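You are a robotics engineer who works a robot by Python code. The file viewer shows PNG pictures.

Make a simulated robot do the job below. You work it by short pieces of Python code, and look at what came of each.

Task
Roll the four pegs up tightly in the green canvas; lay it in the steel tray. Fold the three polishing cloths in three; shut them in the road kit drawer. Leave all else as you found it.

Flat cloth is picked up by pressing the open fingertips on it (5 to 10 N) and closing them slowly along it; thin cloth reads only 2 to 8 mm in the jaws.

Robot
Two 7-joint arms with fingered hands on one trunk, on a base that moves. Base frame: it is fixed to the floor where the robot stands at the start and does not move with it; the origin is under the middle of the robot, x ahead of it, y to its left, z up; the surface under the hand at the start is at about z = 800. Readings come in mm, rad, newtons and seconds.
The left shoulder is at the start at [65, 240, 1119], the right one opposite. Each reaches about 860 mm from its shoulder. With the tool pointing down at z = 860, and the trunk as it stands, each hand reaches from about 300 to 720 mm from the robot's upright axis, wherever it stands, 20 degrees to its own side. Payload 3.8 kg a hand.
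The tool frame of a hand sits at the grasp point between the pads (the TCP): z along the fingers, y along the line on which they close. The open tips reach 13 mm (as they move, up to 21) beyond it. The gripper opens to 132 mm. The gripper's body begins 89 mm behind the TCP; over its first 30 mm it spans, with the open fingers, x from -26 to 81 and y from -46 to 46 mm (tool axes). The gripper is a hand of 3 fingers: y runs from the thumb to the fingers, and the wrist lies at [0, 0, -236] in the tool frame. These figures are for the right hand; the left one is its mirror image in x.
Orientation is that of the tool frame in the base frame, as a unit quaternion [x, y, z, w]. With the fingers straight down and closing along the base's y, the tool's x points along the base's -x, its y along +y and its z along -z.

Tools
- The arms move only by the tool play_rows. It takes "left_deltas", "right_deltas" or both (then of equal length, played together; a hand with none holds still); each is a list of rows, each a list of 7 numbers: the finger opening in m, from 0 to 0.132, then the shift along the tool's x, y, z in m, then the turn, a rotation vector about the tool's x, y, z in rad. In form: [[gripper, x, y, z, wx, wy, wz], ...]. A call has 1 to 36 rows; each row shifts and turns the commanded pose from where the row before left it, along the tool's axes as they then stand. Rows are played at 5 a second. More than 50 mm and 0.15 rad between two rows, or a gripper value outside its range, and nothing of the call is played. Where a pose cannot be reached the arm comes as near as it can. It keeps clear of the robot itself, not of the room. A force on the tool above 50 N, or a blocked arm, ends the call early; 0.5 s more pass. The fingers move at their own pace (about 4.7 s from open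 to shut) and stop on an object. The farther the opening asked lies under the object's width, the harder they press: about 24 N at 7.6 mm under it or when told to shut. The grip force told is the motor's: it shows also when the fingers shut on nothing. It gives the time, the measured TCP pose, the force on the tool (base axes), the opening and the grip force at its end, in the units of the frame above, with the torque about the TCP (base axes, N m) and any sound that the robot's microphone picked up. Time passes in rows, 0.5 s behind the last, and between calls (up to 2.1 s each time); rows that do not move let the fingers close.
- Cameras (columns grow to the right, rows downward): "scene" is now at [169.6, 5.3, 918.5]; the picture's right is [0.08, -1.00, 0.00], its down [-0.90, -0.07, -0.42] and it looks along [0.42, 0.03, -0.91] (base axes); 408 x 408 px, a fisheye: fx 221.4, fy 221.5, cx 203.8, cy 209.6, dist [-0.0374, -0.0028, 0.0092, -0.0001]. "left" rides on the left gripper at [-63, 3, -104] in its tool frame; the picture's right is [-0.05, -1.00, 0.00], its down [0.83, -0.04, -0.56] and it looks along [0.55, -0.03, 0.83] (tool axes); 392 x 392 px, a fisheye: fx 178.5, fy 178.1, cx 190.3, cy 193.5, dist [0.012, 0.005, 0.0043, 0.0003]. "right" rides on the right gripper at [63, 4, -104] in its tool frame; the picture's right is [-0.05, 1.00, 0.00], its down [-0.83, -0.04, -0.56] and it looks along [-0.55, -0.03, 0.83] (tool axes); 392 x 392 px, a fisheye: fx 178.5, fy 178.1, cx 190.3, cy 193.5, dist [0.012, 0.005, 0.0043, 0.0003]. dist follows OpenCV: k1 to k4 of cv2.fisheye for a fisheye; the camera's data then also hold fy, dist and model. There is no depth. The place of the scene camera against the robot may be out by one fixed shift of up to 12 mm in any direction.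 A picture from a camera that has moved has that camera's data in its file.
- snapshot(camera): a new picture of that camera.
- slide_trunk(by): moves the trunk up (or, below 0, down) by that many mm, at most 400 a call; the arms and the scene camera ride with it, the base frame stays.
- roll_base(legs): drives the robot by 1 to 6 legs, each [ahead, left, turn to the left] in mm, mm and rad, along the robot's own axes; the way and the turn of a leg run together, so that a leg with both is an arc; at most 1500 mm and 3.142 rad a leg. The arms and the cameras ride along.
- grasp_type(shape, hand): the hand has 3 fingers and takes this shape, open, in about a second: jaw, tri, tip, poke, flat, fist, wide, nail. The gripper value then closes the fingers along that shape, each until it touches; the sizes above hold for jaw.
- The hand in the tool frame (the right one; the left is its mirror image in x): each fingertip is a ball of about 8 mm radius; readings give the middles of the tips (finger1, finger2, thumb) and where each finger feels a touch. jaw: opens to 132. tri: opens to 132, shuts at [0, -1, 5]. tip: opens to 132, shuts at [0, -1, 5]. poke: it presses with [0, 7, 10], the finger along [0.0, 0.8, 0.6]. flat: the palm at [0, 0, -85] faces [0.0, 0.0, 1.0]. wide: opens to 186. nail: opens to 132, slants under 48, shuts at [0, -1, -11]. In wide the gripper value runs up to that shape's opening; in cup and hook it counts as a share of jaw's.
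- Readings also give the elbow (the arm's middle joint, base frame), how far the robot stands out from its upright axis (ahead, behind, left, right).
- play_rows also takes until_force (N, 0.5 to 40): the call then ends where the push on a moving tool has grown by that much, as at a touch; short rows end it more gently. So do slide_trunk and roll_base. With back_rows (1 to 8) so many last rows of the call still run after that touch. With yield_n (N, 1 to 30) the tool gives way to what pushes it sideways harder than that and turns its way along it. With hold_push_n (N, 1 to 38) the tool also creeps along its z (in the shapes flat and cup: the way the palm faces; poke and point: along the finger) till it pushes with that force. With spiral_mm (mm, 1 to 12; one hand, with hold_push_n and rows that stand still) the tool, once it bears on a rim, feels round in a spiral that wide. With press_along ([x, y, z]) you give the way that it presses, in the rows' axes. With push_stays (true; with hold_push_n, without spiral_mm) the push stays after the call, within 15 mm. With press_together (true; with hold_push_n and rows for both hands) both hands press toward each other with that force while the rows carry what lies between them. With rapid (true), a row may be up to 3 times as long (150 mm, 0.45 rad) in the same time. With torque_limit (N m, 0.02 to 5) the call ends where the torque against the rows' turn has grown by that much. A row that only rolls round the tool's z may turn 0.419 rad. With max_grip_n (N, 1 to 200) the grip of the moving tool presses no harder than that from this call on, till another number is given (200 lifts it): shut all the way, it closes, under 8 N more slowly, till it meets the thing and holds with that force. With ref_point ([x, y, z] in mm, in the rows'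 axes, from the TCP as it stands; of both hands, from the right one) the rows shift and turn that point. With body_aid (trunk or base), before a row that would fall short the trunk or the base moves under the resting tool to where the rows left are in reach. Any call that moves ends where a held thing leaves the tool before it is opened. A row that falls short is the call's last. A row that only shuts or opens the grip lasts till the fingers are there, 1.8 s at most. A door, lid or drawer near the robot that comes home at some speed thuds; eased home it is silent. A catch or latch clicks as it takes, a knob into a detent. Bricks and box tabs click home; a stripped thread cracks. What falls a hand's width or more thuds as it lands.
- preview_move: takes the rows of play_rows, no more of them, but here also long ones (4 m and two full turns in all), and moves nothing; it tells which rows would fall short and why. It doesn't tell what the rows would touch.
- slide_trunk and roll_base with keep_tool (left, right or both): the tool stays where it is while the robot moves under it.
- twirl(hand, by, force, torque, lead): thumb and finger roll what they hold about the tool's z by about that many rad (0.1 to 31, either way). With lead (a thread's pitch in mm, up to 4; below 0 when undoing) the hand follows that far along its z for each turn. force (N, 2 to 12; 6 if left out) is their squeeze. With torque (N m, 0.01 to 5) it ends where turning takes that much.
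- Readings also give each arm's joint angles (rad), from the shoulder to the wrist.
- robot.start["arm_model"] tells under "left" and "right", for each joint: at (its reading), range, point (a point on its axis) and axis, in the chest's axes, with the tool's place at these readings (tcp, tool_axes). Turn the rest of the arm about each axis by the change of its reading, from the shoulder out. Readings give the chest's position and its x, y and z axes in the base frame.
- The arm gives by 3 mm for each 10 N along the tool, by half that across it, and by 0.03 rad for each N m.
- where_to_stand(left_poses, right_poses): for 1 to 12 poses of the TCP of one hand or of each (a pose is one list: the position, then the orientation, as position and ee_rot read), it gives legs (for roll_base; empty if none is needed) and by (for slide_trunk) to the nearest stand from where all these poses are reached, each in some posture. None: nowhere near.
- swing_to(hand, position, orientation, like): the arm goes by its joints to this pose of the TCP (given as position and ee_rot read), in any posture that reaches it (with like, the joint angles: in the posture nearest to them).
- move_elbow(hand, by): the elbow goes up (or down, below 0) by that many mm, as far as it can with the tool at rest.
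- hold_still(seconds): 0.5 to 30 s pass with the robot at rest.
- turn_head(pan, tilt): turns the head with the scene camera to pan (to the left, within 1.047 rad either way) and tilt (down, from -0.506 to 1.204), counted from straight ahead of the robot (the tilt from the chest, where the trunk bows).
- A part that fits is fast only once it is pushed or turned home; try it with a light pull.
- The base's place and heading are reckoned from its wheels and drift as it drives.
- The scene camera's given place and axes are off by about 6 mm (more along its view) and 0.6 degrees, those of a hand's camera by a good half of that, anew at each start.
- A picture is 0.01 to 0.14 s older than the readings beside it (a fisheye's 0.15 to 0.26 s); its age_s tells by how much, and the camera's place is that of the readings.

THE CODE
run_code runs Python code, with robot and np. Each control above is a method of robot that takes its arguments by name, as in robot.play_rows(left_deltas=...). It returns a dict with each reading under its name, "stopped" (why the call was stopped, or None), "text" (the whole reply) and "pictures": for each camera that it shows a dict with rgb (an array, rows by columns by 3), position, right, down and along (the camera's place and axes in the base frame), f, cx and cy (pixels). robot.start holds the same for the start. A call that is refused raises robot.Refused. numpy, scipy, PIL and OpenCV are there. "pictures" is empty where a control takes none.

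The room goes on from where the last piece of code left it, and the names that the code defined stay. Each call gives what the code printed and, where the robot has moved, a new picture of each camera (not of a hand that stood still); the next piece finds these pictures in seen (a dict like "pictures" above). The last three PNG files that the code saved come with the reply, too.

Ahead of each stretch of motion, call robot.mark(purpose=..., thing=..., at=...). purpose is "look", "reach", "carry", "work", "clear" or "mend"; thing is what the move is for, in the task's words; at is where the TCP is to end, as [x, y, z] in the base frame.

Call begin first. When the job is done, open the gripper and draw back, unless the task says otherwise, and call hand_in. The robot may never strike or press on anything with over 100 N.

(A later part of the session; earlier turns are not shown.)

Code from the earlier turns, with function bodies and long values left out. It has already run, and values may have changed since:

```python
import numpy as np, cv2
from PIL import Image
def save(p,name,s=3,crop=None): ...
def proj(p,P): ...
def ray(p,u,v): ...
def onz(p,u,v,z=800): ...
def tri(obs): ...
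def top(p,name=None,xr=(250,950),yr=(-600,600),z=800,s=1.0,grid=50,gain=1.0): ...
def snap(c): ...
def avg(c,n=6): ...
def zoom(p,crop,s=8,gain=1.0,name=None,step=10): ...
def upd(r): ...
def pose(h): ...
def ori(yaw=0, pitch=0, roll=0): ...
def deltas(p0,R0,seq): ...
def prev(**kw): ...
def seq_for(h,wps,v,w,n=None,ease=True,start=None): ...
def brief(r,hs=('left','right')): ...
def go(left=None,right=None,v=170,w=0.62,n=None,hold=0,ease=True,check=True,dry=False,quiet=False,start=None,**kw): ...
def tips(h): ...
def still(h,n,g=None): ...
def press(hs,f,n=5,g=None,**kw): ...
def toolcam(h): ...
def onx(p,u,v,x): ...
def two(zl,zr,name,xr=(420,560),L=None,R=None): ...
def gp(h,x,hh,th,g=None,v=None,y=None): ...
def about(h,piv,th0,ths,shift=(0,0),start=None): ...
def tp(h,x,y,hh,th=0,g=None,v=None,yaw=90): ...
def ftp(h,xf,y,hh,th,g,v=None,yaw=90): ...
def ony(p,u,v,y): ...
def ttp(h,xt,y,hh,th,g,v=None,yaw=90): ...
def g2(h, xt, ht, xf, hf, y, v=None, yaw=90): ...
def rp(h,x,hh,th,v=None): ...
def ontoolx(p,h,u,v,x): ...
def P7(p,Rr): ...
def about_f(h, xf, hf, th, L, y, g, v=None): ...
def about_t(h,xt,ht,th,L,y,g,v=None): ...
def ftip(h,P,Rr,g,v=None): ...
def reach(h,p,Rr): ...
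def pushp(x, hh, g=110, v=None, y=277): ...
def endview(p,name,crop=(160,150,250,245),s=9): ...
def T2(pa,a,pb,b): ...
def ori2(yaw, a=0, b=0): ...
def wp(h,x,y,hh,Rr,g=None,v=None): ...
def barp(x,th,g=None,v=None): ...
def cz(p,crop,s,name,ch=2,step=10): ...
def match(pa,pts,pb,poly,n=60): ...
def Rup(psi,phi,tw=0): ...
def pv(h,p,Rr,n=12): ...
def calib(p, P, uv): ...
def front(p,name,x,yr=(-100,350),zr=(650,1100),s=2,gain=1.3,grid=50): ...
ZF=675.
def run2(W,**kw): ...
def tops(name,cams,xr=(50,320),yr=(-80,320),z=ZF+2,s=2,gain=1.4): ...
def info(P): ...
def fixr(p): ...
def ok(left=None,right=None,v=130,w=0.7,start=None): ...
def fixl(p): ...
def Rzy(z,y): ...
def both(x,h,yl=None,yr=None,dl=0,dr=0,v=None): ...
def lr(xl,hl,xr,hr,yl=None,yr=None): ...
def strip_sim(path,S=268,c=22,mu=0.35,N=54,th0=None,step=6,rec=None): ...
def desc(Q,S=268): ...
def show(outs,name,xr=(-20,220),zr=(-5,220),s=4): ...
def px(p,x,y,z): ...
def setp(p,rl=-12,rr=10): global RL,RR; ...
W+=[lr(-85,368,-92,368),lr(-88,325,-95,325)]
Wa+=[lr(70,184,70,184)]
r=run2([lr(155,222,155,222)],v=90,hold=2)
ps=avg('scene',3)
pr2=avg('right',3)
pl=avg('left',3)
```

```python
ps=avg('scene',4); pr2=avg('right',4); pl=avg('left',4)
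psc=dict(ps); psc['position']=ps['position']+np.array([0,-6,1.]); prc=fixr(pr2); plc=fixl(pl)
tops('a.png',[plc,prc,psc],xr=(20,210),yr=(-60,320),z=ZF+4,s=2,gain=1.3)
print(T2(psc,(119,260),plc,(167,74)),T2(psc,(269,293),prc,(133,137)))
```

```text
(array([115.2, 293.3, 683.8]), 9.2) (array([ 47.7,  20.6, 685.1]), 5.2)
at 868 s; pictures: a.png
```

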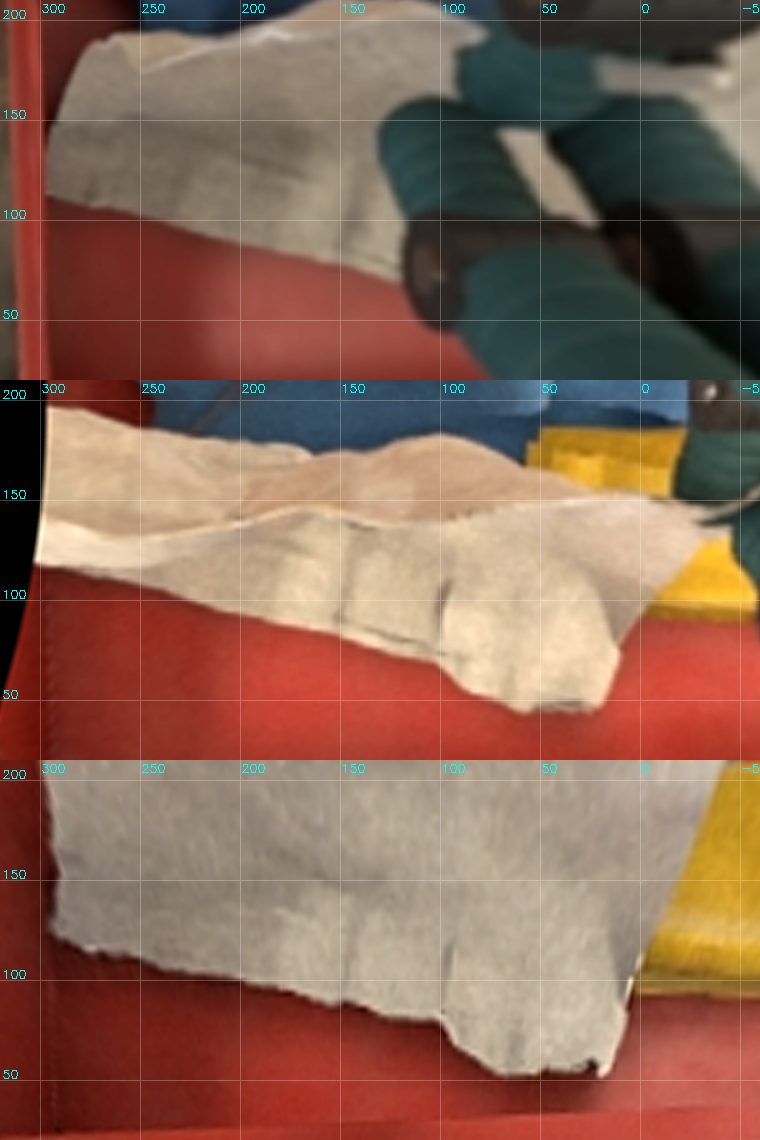

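```python
YL,YR=252,3
setp(5)
r=run2([lr(112,192,138,188),lr(62,160,82,166)],v=70,hold=2)
ps=avg('scene',3); pr2=avg('right',3); pl=avg('left',3); save(pl,'l.png',2); save(pr2,'r.png',2)
psc=dict(ps); psc['position']=ps['position']+np.array([0,-6,1.]); prc=fixr(pr2); plc=fixl(pl)
tops('a.png',[plc,prc,psc],xr=(0,210),yr=(-60,320),z=ZF+5,s=1.8,gain=1.3)
```

```text
left p [ 62.2 251.1 837.1] z [-0.09, -0.21, -0.97] y [-1.0, 0.0, 0.09] F [0.1, 0.6, -0.1] w 0.0 g 22.4 q [1.4, 1.03, -1.03, 1.94, -1.6, 1.44, 1.16]
right p [ 82.1   3.3 841.4] z [-0.09, 0.18, -0.98] y [1.0, 0.0, -0.09] F [0.0, -0.3, 0.0] w 0.0 g 21.9 q [1.9, 1.1, -1.68, 1.9, 1.8, -1.07, 1.13]
t 870.9 stopped None ['left_mean force: [-0.06, 0.52, -0.13]', 'right_mean force: [-0.26, -0.11, -0.15]', "left joints allow a turn about the tool's z of: [4.014, -1.745]", "right joints allow a turn about the tool's z of: [1.92, -4.189]", 'stops so far: 2']
at 871 s; pictures: scene, right, left, l.png, r.png, a.png
```

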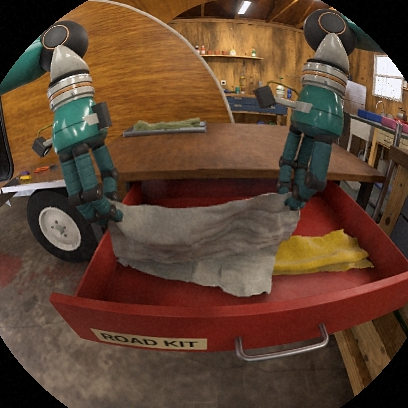

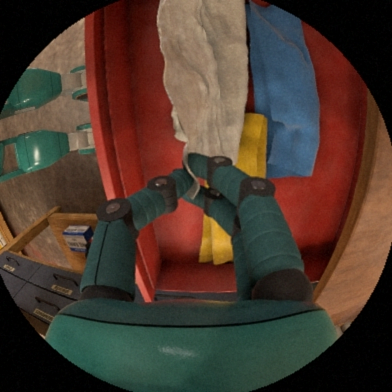

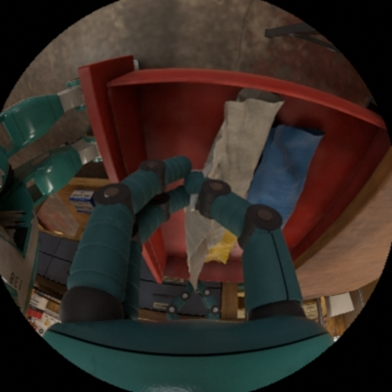

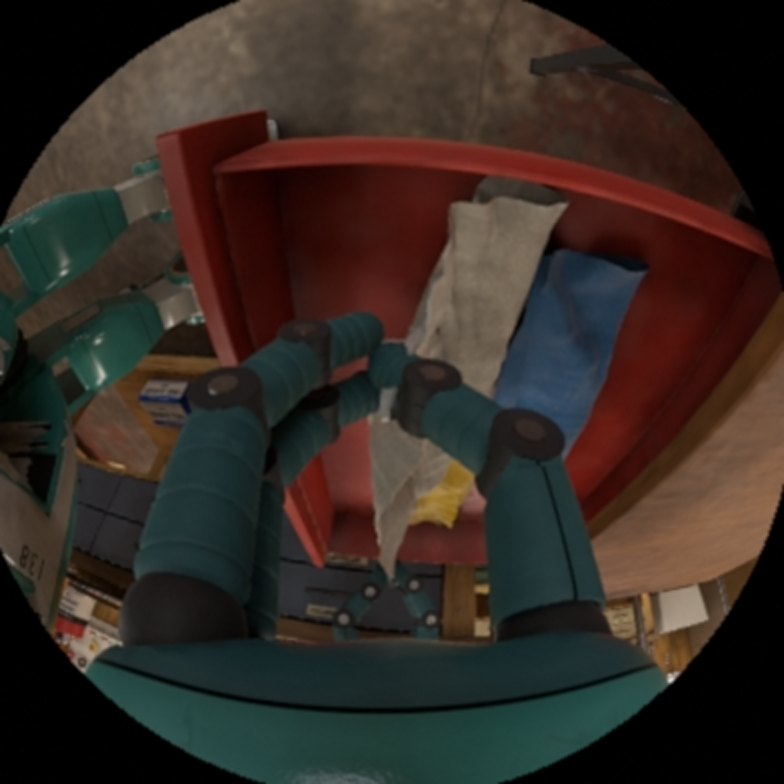

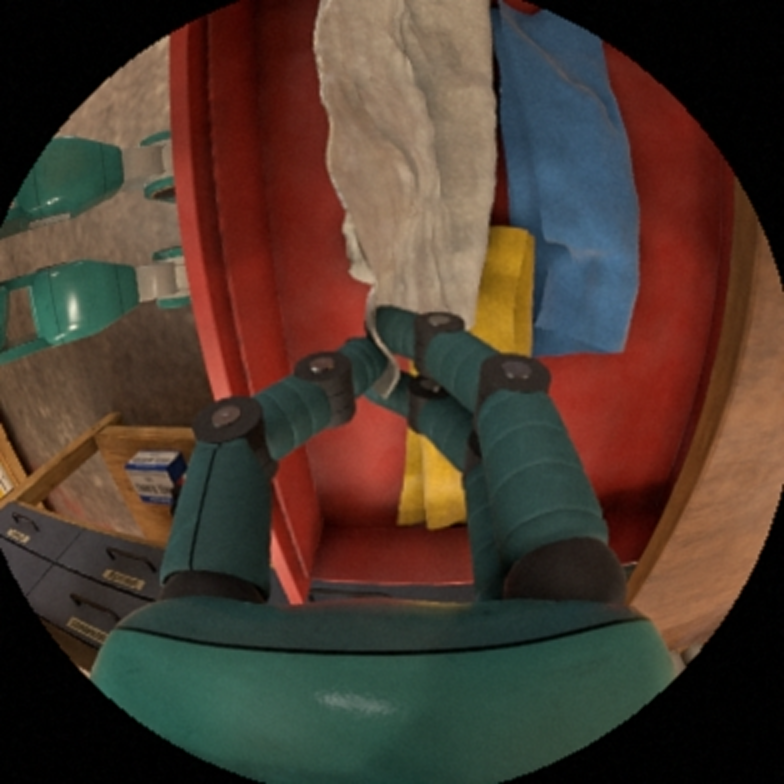

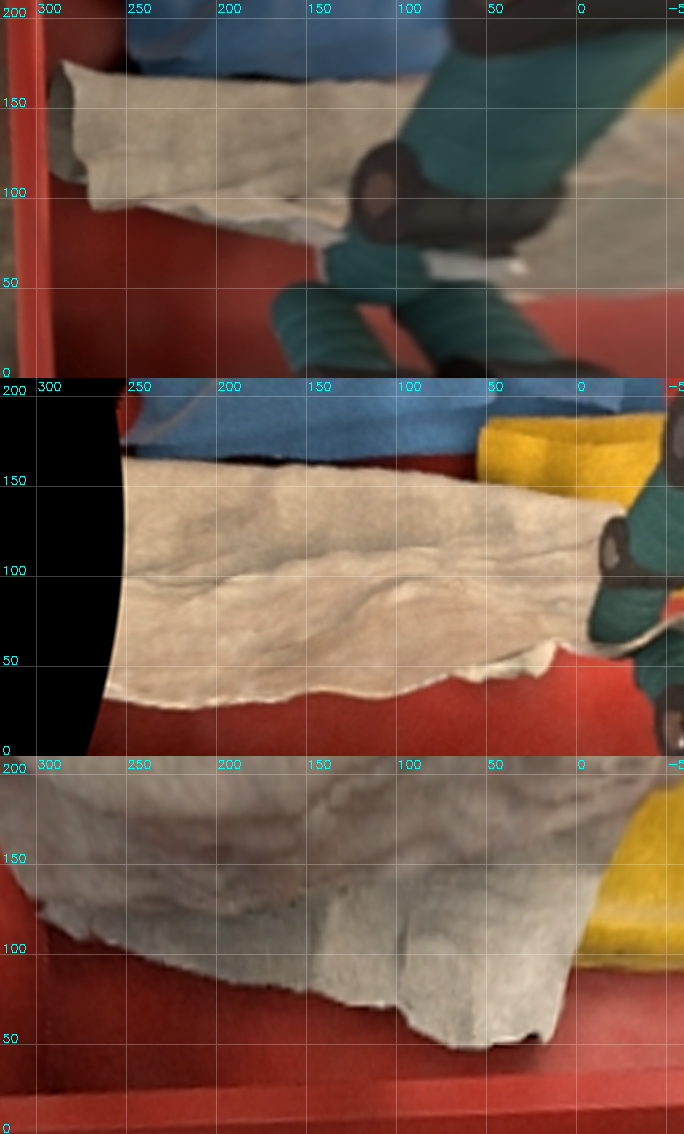

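```python
YL,YR=245,-4
robot.mark(purpose='mend',thing='hem of the white polishing cloth',at=[45,-4,960])
setp(5)
r=run2([lr(85,235,80,235,yl=250,yr=1),lr(48,284,45,284)],v=90,hold=3)
ps=avg('scene',3); pr2=avg('right',3); pl=avg('left',3); save(pl,'l.png',2); save(pr2,'r.png',2); save(ps,'s.png',2)
```

```text
left p [ 47.5 246.  961.9] z [-0.08, -0.21, -0.97] y [-1.0, -0.01, 0.08] F [0.0, 0.4, -0.5] w 0.0 g 21.8 q [1.6, 1.09, -0.89, 2.0, -1.36, 1.62, 1.28]
right p [ 45.5  -4.7 958.9] z [-0.09, 0.18, -0.98] y [1.0, 0.0, -0.09] F [-0.1, -0.2, -0.4] w 0.0 g 22.3 q [2.1, 1.26, -1.57, 2.06, 1.98, -1.26, 1.19]
t 873.9 stopped None ['left_mean force: [-0.05, 0.35, -0.43]', 'right_mean force: [-0.37, -0.19, -0.26]', "left joints allow a turn about the tool's z of: [4.189, -1.745]", "right joints allow a turn about the tool's z of: [1.92, -4.189]", 'stops so far: 2']
at 876 s; pictures: scene, right, left, l.png, r.png, s.png
```

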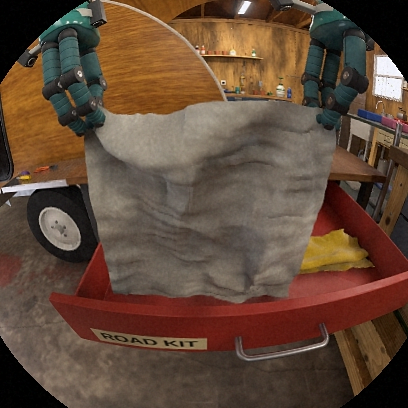

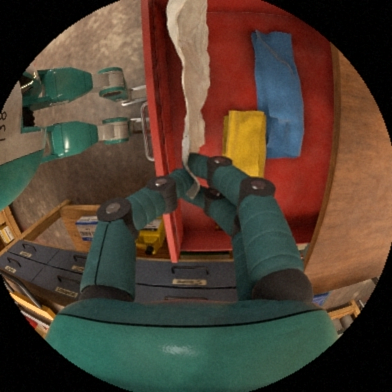

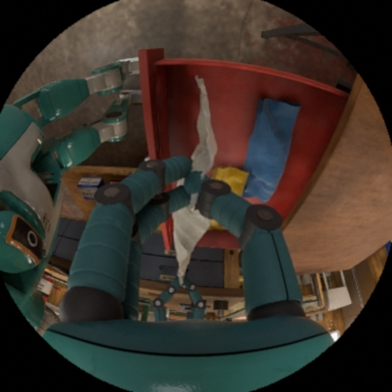

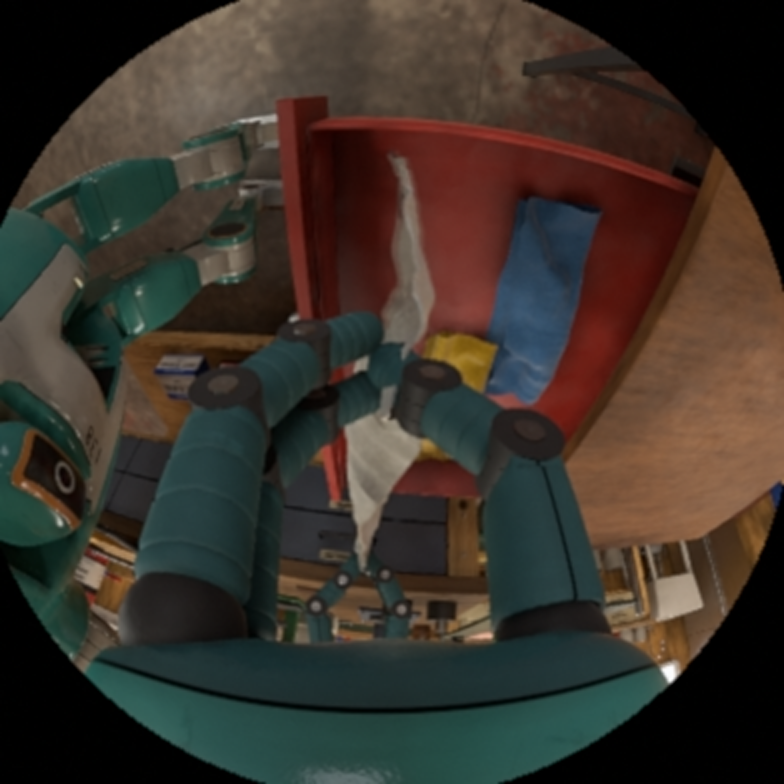

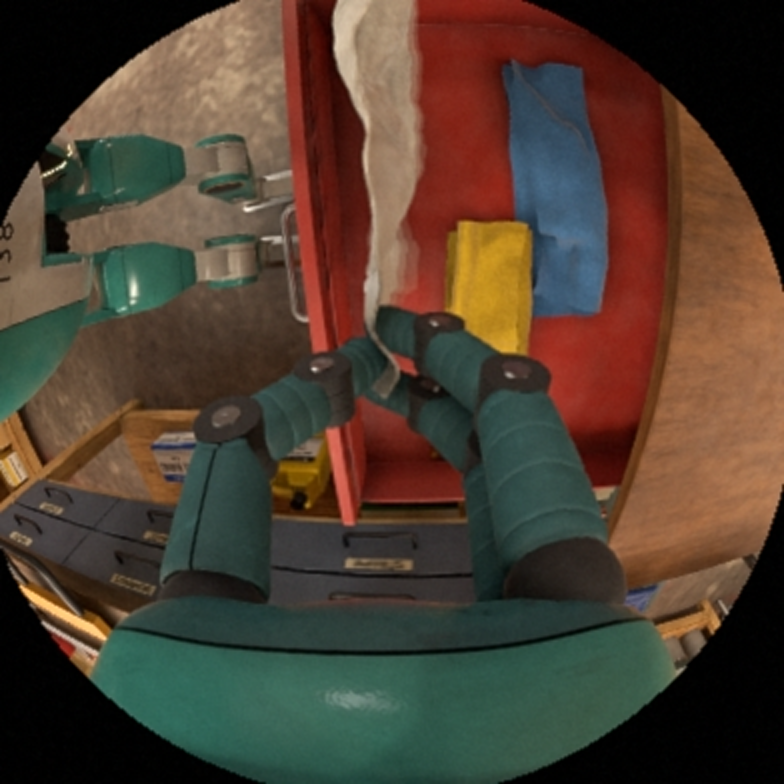

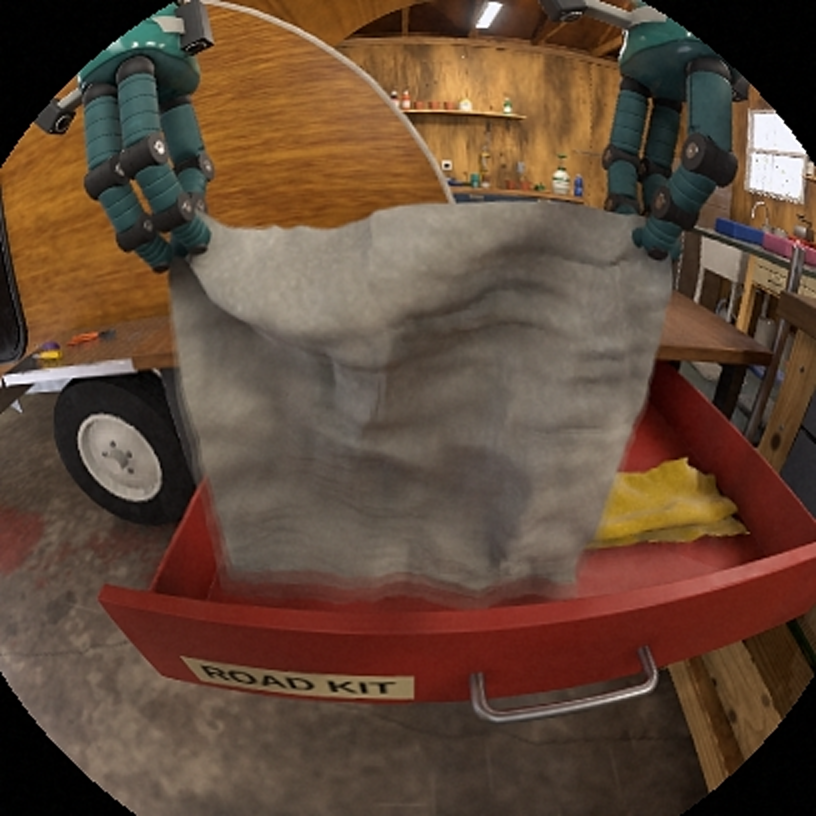

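```python
import time
print(pose('left'), pose('right'))
psc=snap('scene'); pl=snap('left'); pr2=snap('right')
save(psc,'a.png',2); save(pl,'b.png',2); save(pr2,'c.png',2)
```

```text
(array([ 47.5, 246. , 961.9]), Rotation.from_matrix(array([[ 0. , -1. , -0.1],
                            [-1. , -0. , -0.2],
                            [ 0.2,  0.1, -1. ]]))) (array([ 45.5,  -4.7, 958.9]), Rotation.from_matrix(array([[ 0. ,  1. , -0.1],
                            [ 1. ,  0. ,  0.2],
                            [ 0.2, -0.1, -1. ]])))
at 876 s; pictures: a.png, b.png, c.png
```

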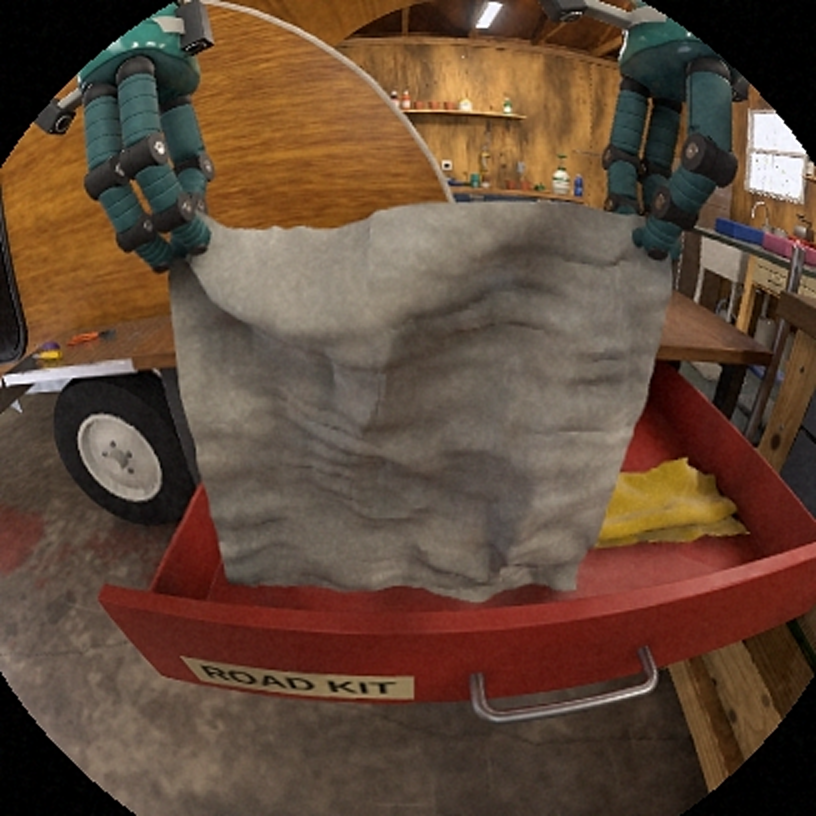

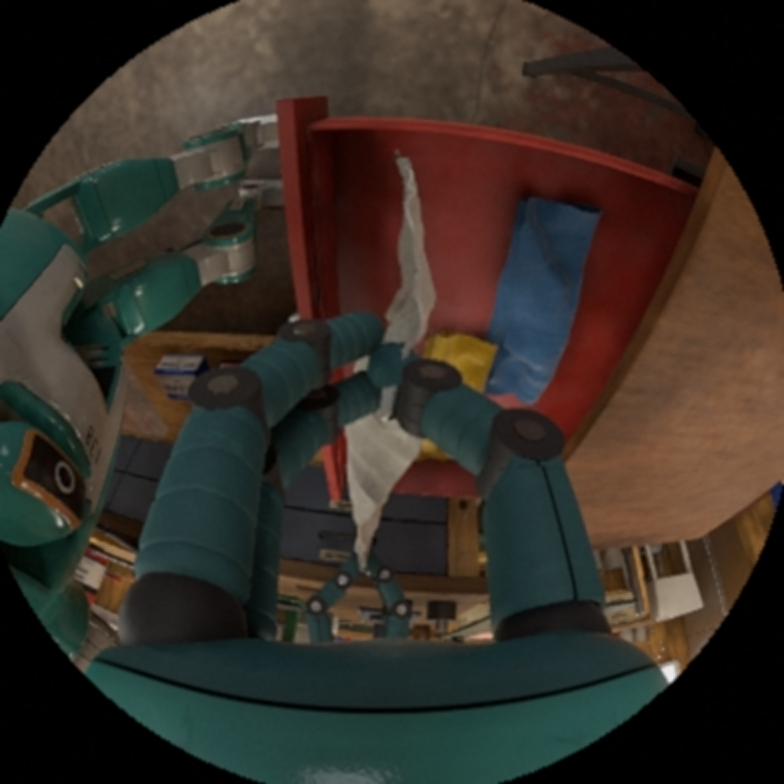

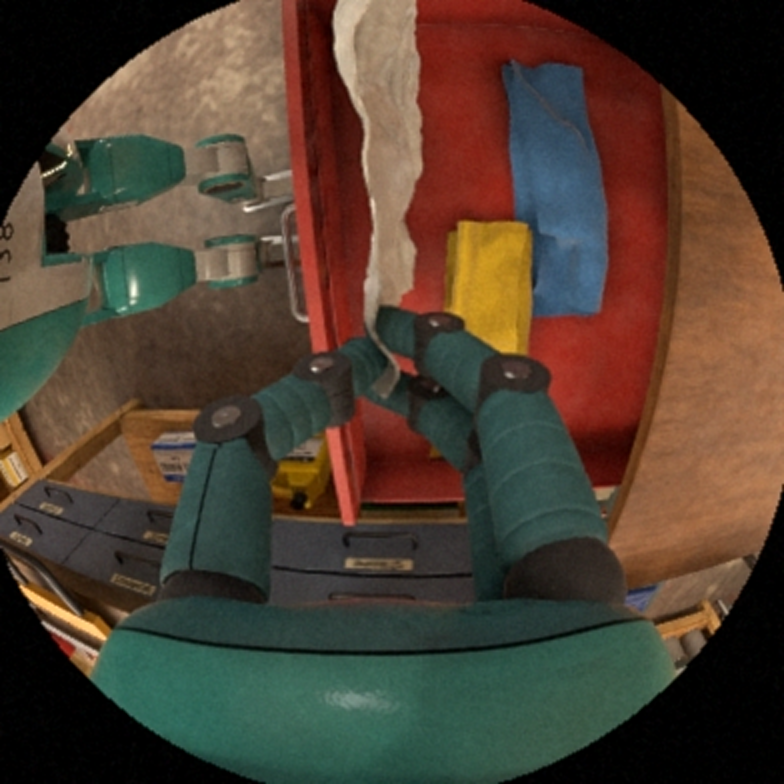

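```python
robot.mark(purpose='work',thing='white polishing cloth: fold in three',at=[90,245,905])
setp(5)
r=run2([lr(14,279,14,279),lr(18,268,18,268),lr(48,257,48,257),lr(80,232,80,232)],v=60,hold=2)
psc=snap('scene'); pl=snap('left'); pr2=snap('right')
def fixs(p):
    q=dict(p); q['position']=np.array(p['position'])+[0,-6,1]; return q
tops('a.png',[fixl(pl),fixr(pr2),fixs(psc)],xr=(-20,200),yr=(-80,320))
save(psc,'b.png',2); save(pl,'c.png',2)
```

```text
left p [ 80.8 244.4 909.8] z [-0.08, -0.21, -0.97] y [-1.0, 0.0, 0.09] F [-0.3, 0.1, -0.1] w 0.0 g 22.0 q [1.53, 1.02, -0.95, 1.88, -1.47, 1.57, 1.17]
right p [ 79.4  -3.7 906.7] z [-0.09, 0.17, -0.98] y [1.0, -0.0, -0.09] F [-0.2, -0.2, -0.1] w 0.0 g 21.5 q [2.0, 1.18, -1.61, 1.93, 1.9, -1.2, 1.12]
t 878.9 stopped None ['left_mean force: [-0.21, 0.38, -0.18]', 'right_mean force: [-0.25, -0.12, -0.09]', "left joints allow a turn about the tool's z of: [4.189, -1.745]", "right joints allow a turn about the tool's z of: [1.92, -4.189]", 'stops so far: 2']
at 880 s; pictures: scene, right, left, a.png, b.png, c.png
```

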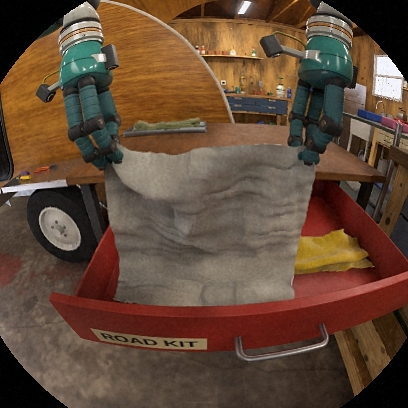

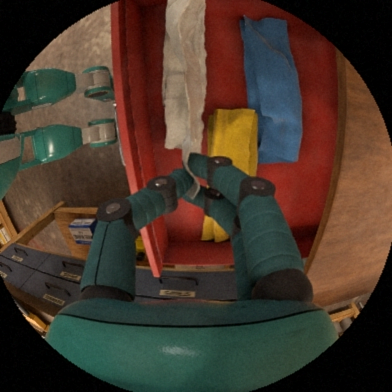

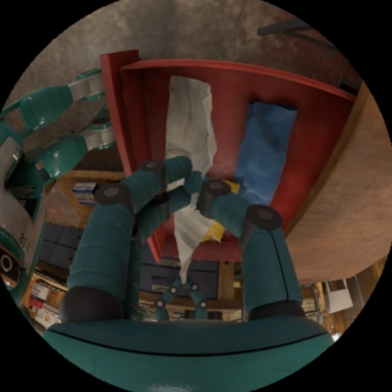

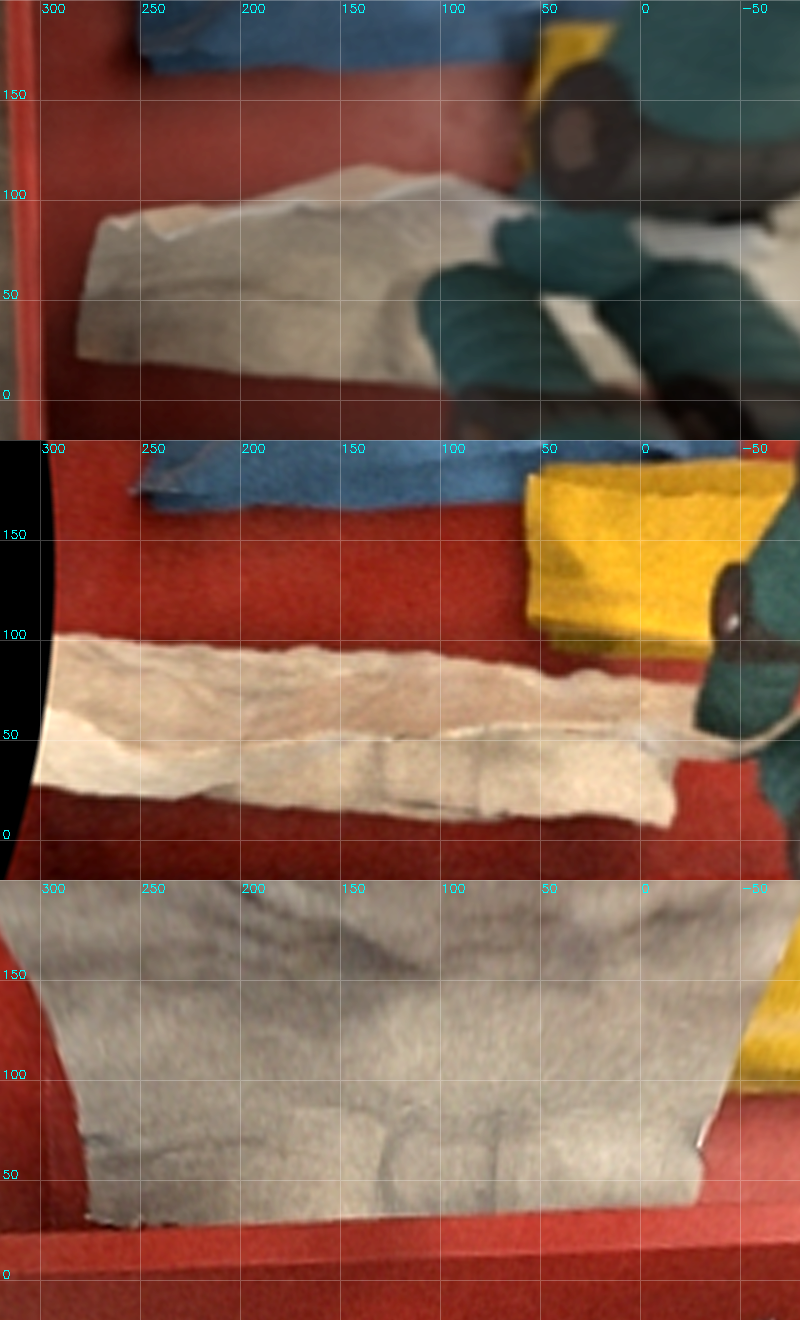

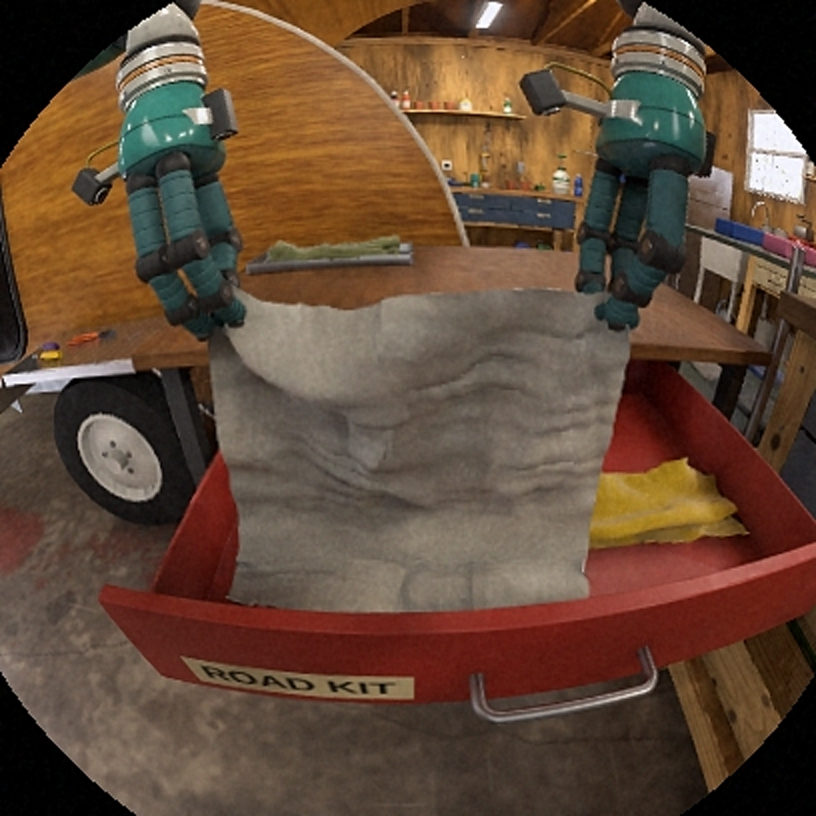

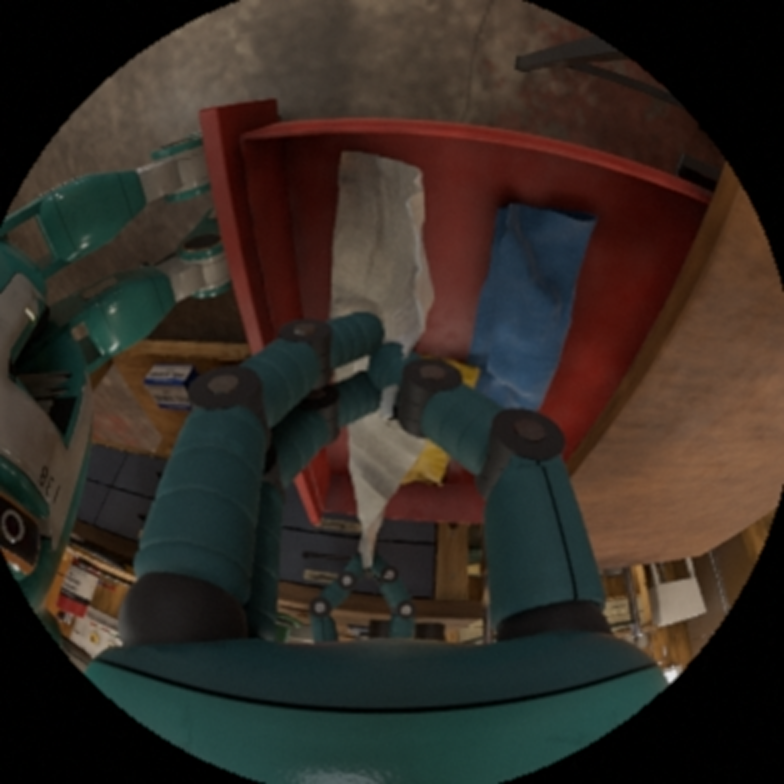

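```python
r=run2([lr(100,227,103,227),lr(130,188,130,188)],v=60,hold=2)
psc=snap('scene'); pl=snap('left'); pr2=snap('right')
tops('a.png',[fixl(pl),fixr(pr2),fixs(psc)],xr=(-20,200),yr=(-80,320))
save(psc,'b.png',2); tops('c.png',[fixl(pl),fixr(pr2),fixs(psc)],xr=(-80,80),yr=(-80,320),z=757)
```

```text
left p [129.5 245.1 866.4] z [-0.09, -0.21, -0.97] y [-1.0, 0.0, 0.09] F [-0.2, 0.4, -0.1] w 0.0 g 22.7 q [1.5, 0.93, -1.0, 1.66, -1.55, 1.53, 1.01]
right p [130.7  -4.1 862.5] z [-0.08, 0.17, -0.98] y [1.0, -0.0, -0.08] F [-0.4, -0.2, -0.2] w 0.0 g 22.2 q [1.92, 1.06, -1.64, 1.7, 1.88, -1.16, 0.98]
t 881.7 stopped None ['left_mean force: [-0.18, 0.32, -0.19]', 'right_mean force: [-0.12, -0.14, -0.12]', "left joints allow a turn about the tool's z of: [4.014, -1.92]", "right joints allow a turn about the tool's z of: [2.094, -4.014]", 'stops so far: 2']
at 882 s; pictures: scene, right, left, a.png, b.png, c.png
```

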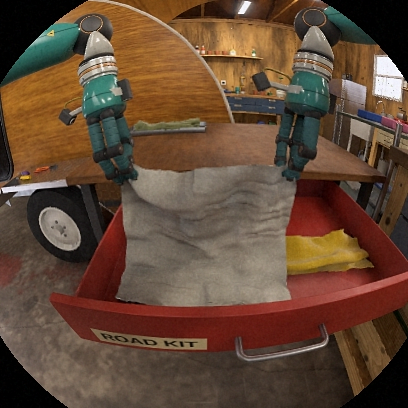

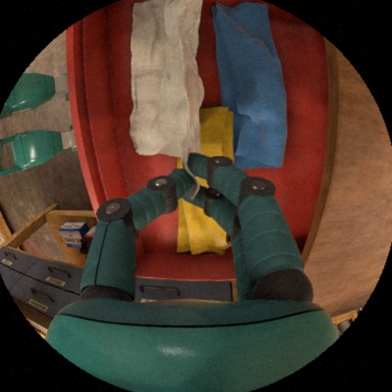

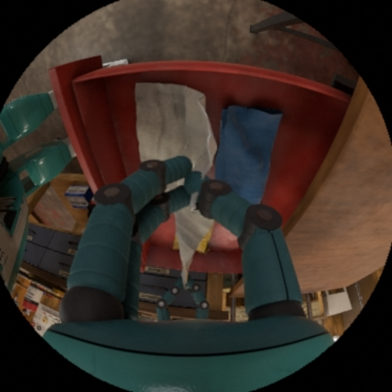

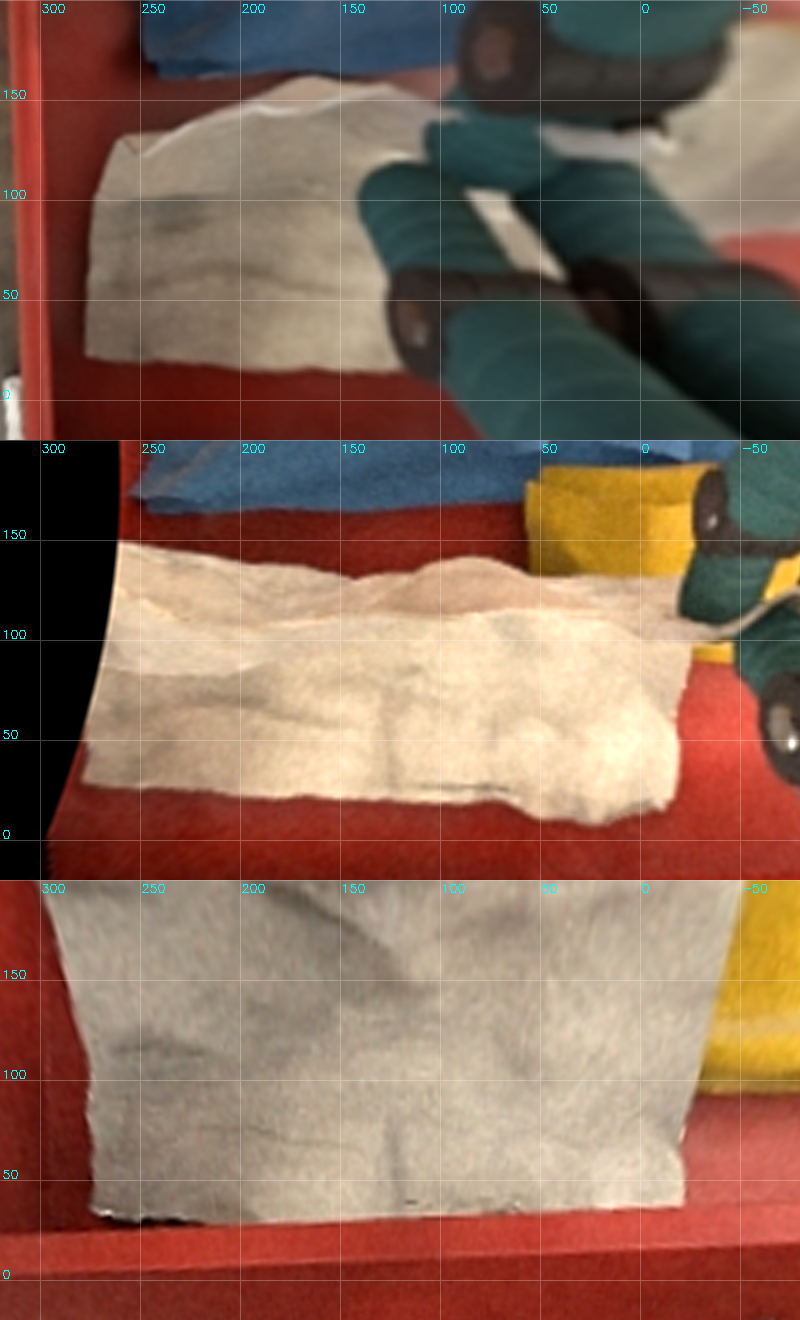

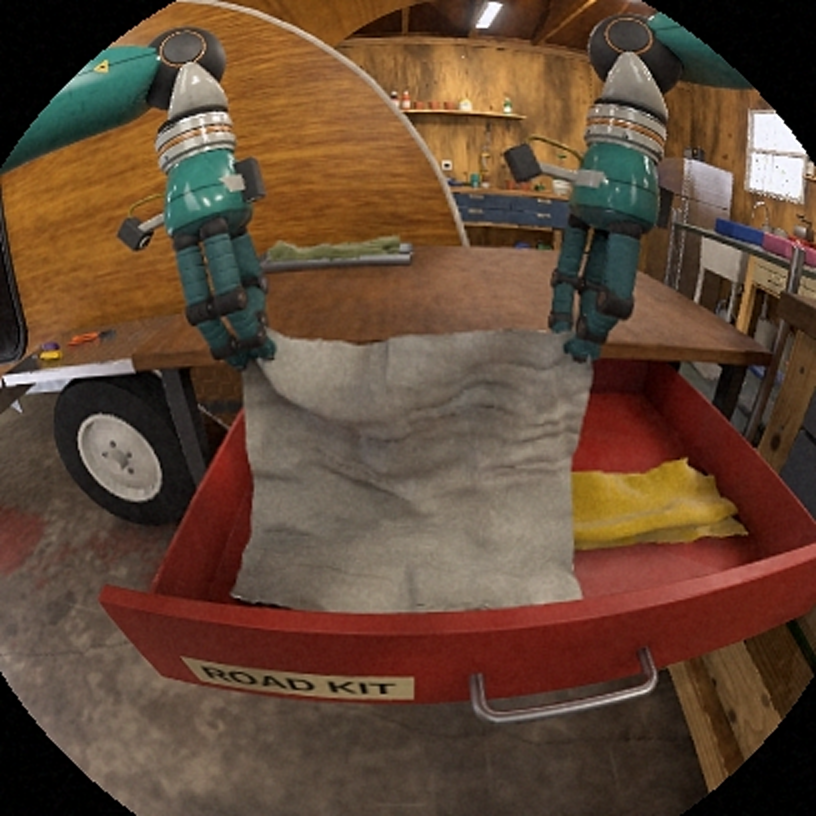

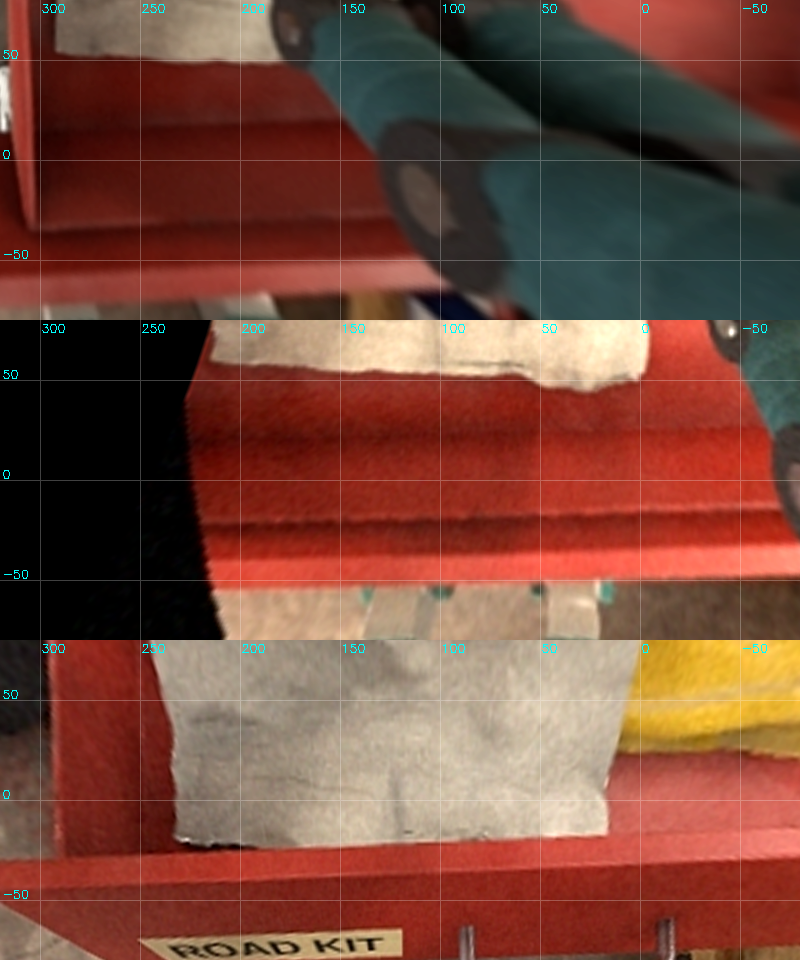

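```python
zoom(pl,(110,60,240,200),6,1.5,'a.png'); zoom(pr2,(110,60,250,210),6,1.0,'b.png')
```

```text
at 882 s; pictures: a.png, b.png
```

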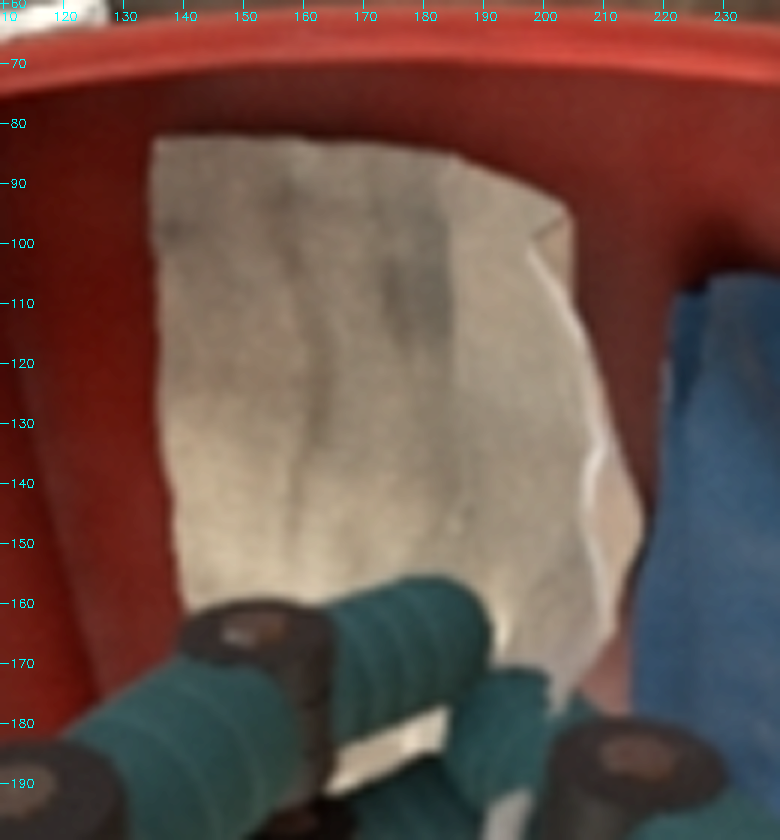

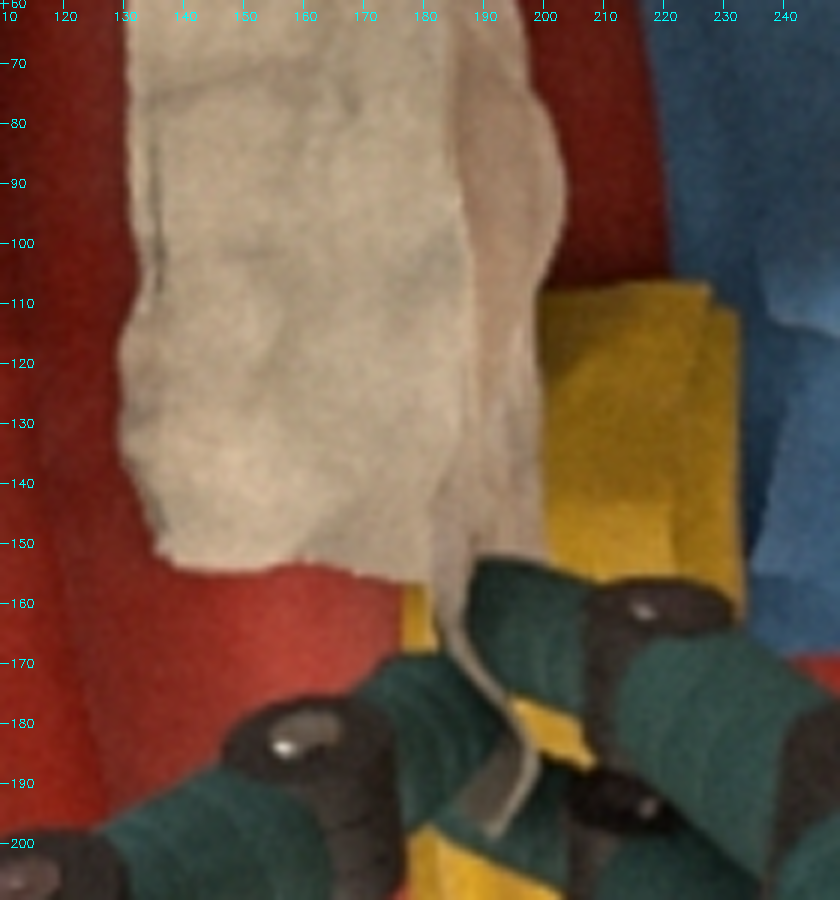

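```python
import cv2
def drawsim(outs,name,s=3):
    ims=[]
    for out in outs:
        im=np.full((200*s,200*s,3),255,np.uint8)
        for x in range(0,181,20): cv2.line(im,((x+20)*s,0),((x+20)*s,200*s),(220,220,220),1); cv2.putText(im,str(x),((x+20)*s,12),0,0.4,(0,0,0))
        for i,P in enumerate(out):
            c=[(255,0,0),(0,160,0),(0,0,255),(200,120,0),(150,0,150),(0,150,150),(0,0,0)][i%7]
            cv2.polylines(im,[np.int32(np.c_[(P[:,0]+20)*s,(195-P[:,1])*s])],False,c,2)
        ims.append(im)
    Image.fromarray(np.hstack(ims)).save(name)
t=time.time()
pre=[(14,279),(18,268),(48,257),(80,232),(100,227),(130,188)]
outs=[]
for c in (13,19):
    o,th=strip_sim(pre,S=270,c=c,mu=0.6,step=8)
    print(o[-1][-1])
    o2,_=strip_sim([(130,188),(118,174),(75,160),(22,115),(10,84),(14,62),(45,45),(88,30)],S=270,c=c,mu=0.6,th0=th,step=8)
    outs.append(o2)
drawsim(outs,'a.png'); print(time.time()-t)
```

```text
[17.4  0.9]
[16.9  0.9]
0.6775338649749756
at 882 s; pictures: a.png
```

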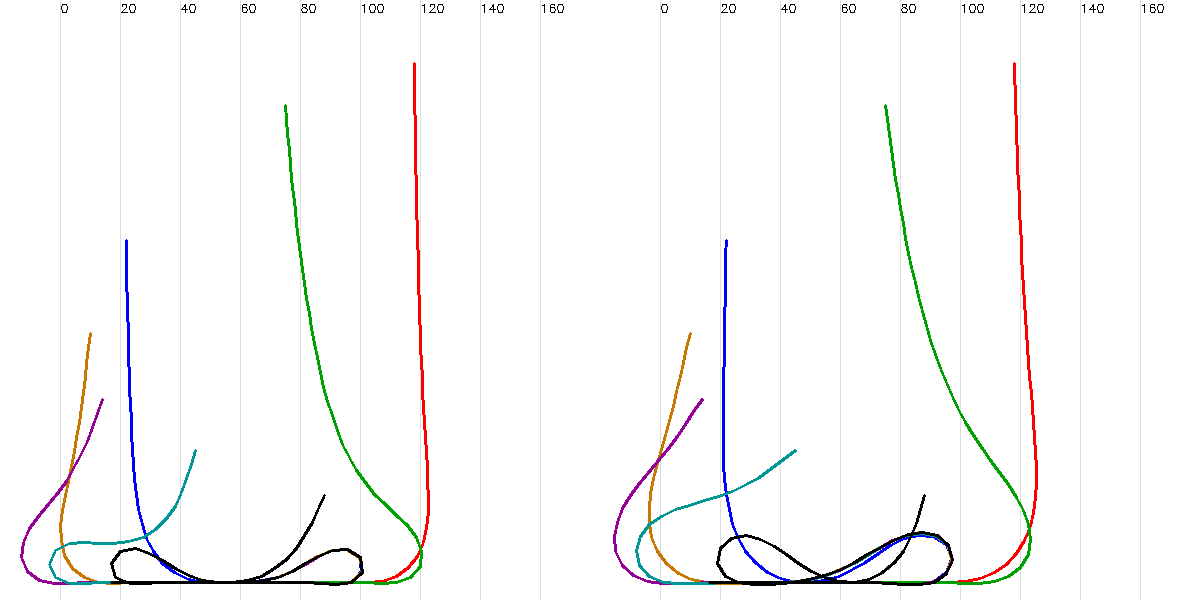

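```python
W=[]
for (x,h,p) in [(118,174,5),(76,160,9),(28,114,17)]:
    setp(p); W.append(lr(x+4,h,x-4,h))
r=run2(W,v=65,hold=2)
print(r['right_elbow'] if 'right_elbow' in r else [k for k in r if 'elbow' in k])
psc=snap('scene'); pl=snap('left'); pr2=snap('right')
tops('a.png',[fixl(pl),fixr(pr2)],xr=(-30,200),yr=(-80,320),z=ZF+6)
save(psc,'b.png',2); save(pl,'c.png',2)
```

```text
left p [ 31.6 245.  792. ] z [-0.29, -0.2, -0.94] y [-0.96, -0.0, 0.29] F [-0.1, 1.2, -0.2] w 0.0 g 22.1 q [1.33, 0.94, -1.06, 1.81, -1.51, 1.49, 1.12]
right p [ 23.5  -3.7 790. ] z [-0.29, 0.18, -0.94] y [0.96, 0.0, -0.29] F [-0.2, -0.4, -0.1] w 0.0 g 21.9 q [1.77, 1.07, -1.7, 1.89, 1.88, -1.08, 1.08]
t 884.8 stopped None ['left_mean force: [-0.13, 1.17, -0.27]', 'right_mean force: [-0.11, -0.4, -0.26]', "left joints allow a turn about the tool's z of: [4.014, -1.92]", "right joints allow a turn about the tool's z of: [2.443, -4.014]", 'stops so far: 2']
[-25.0, -288.0, 1143.1]
at 885 s; pictures: scene, right, left, a.png, b.png, c.png
```

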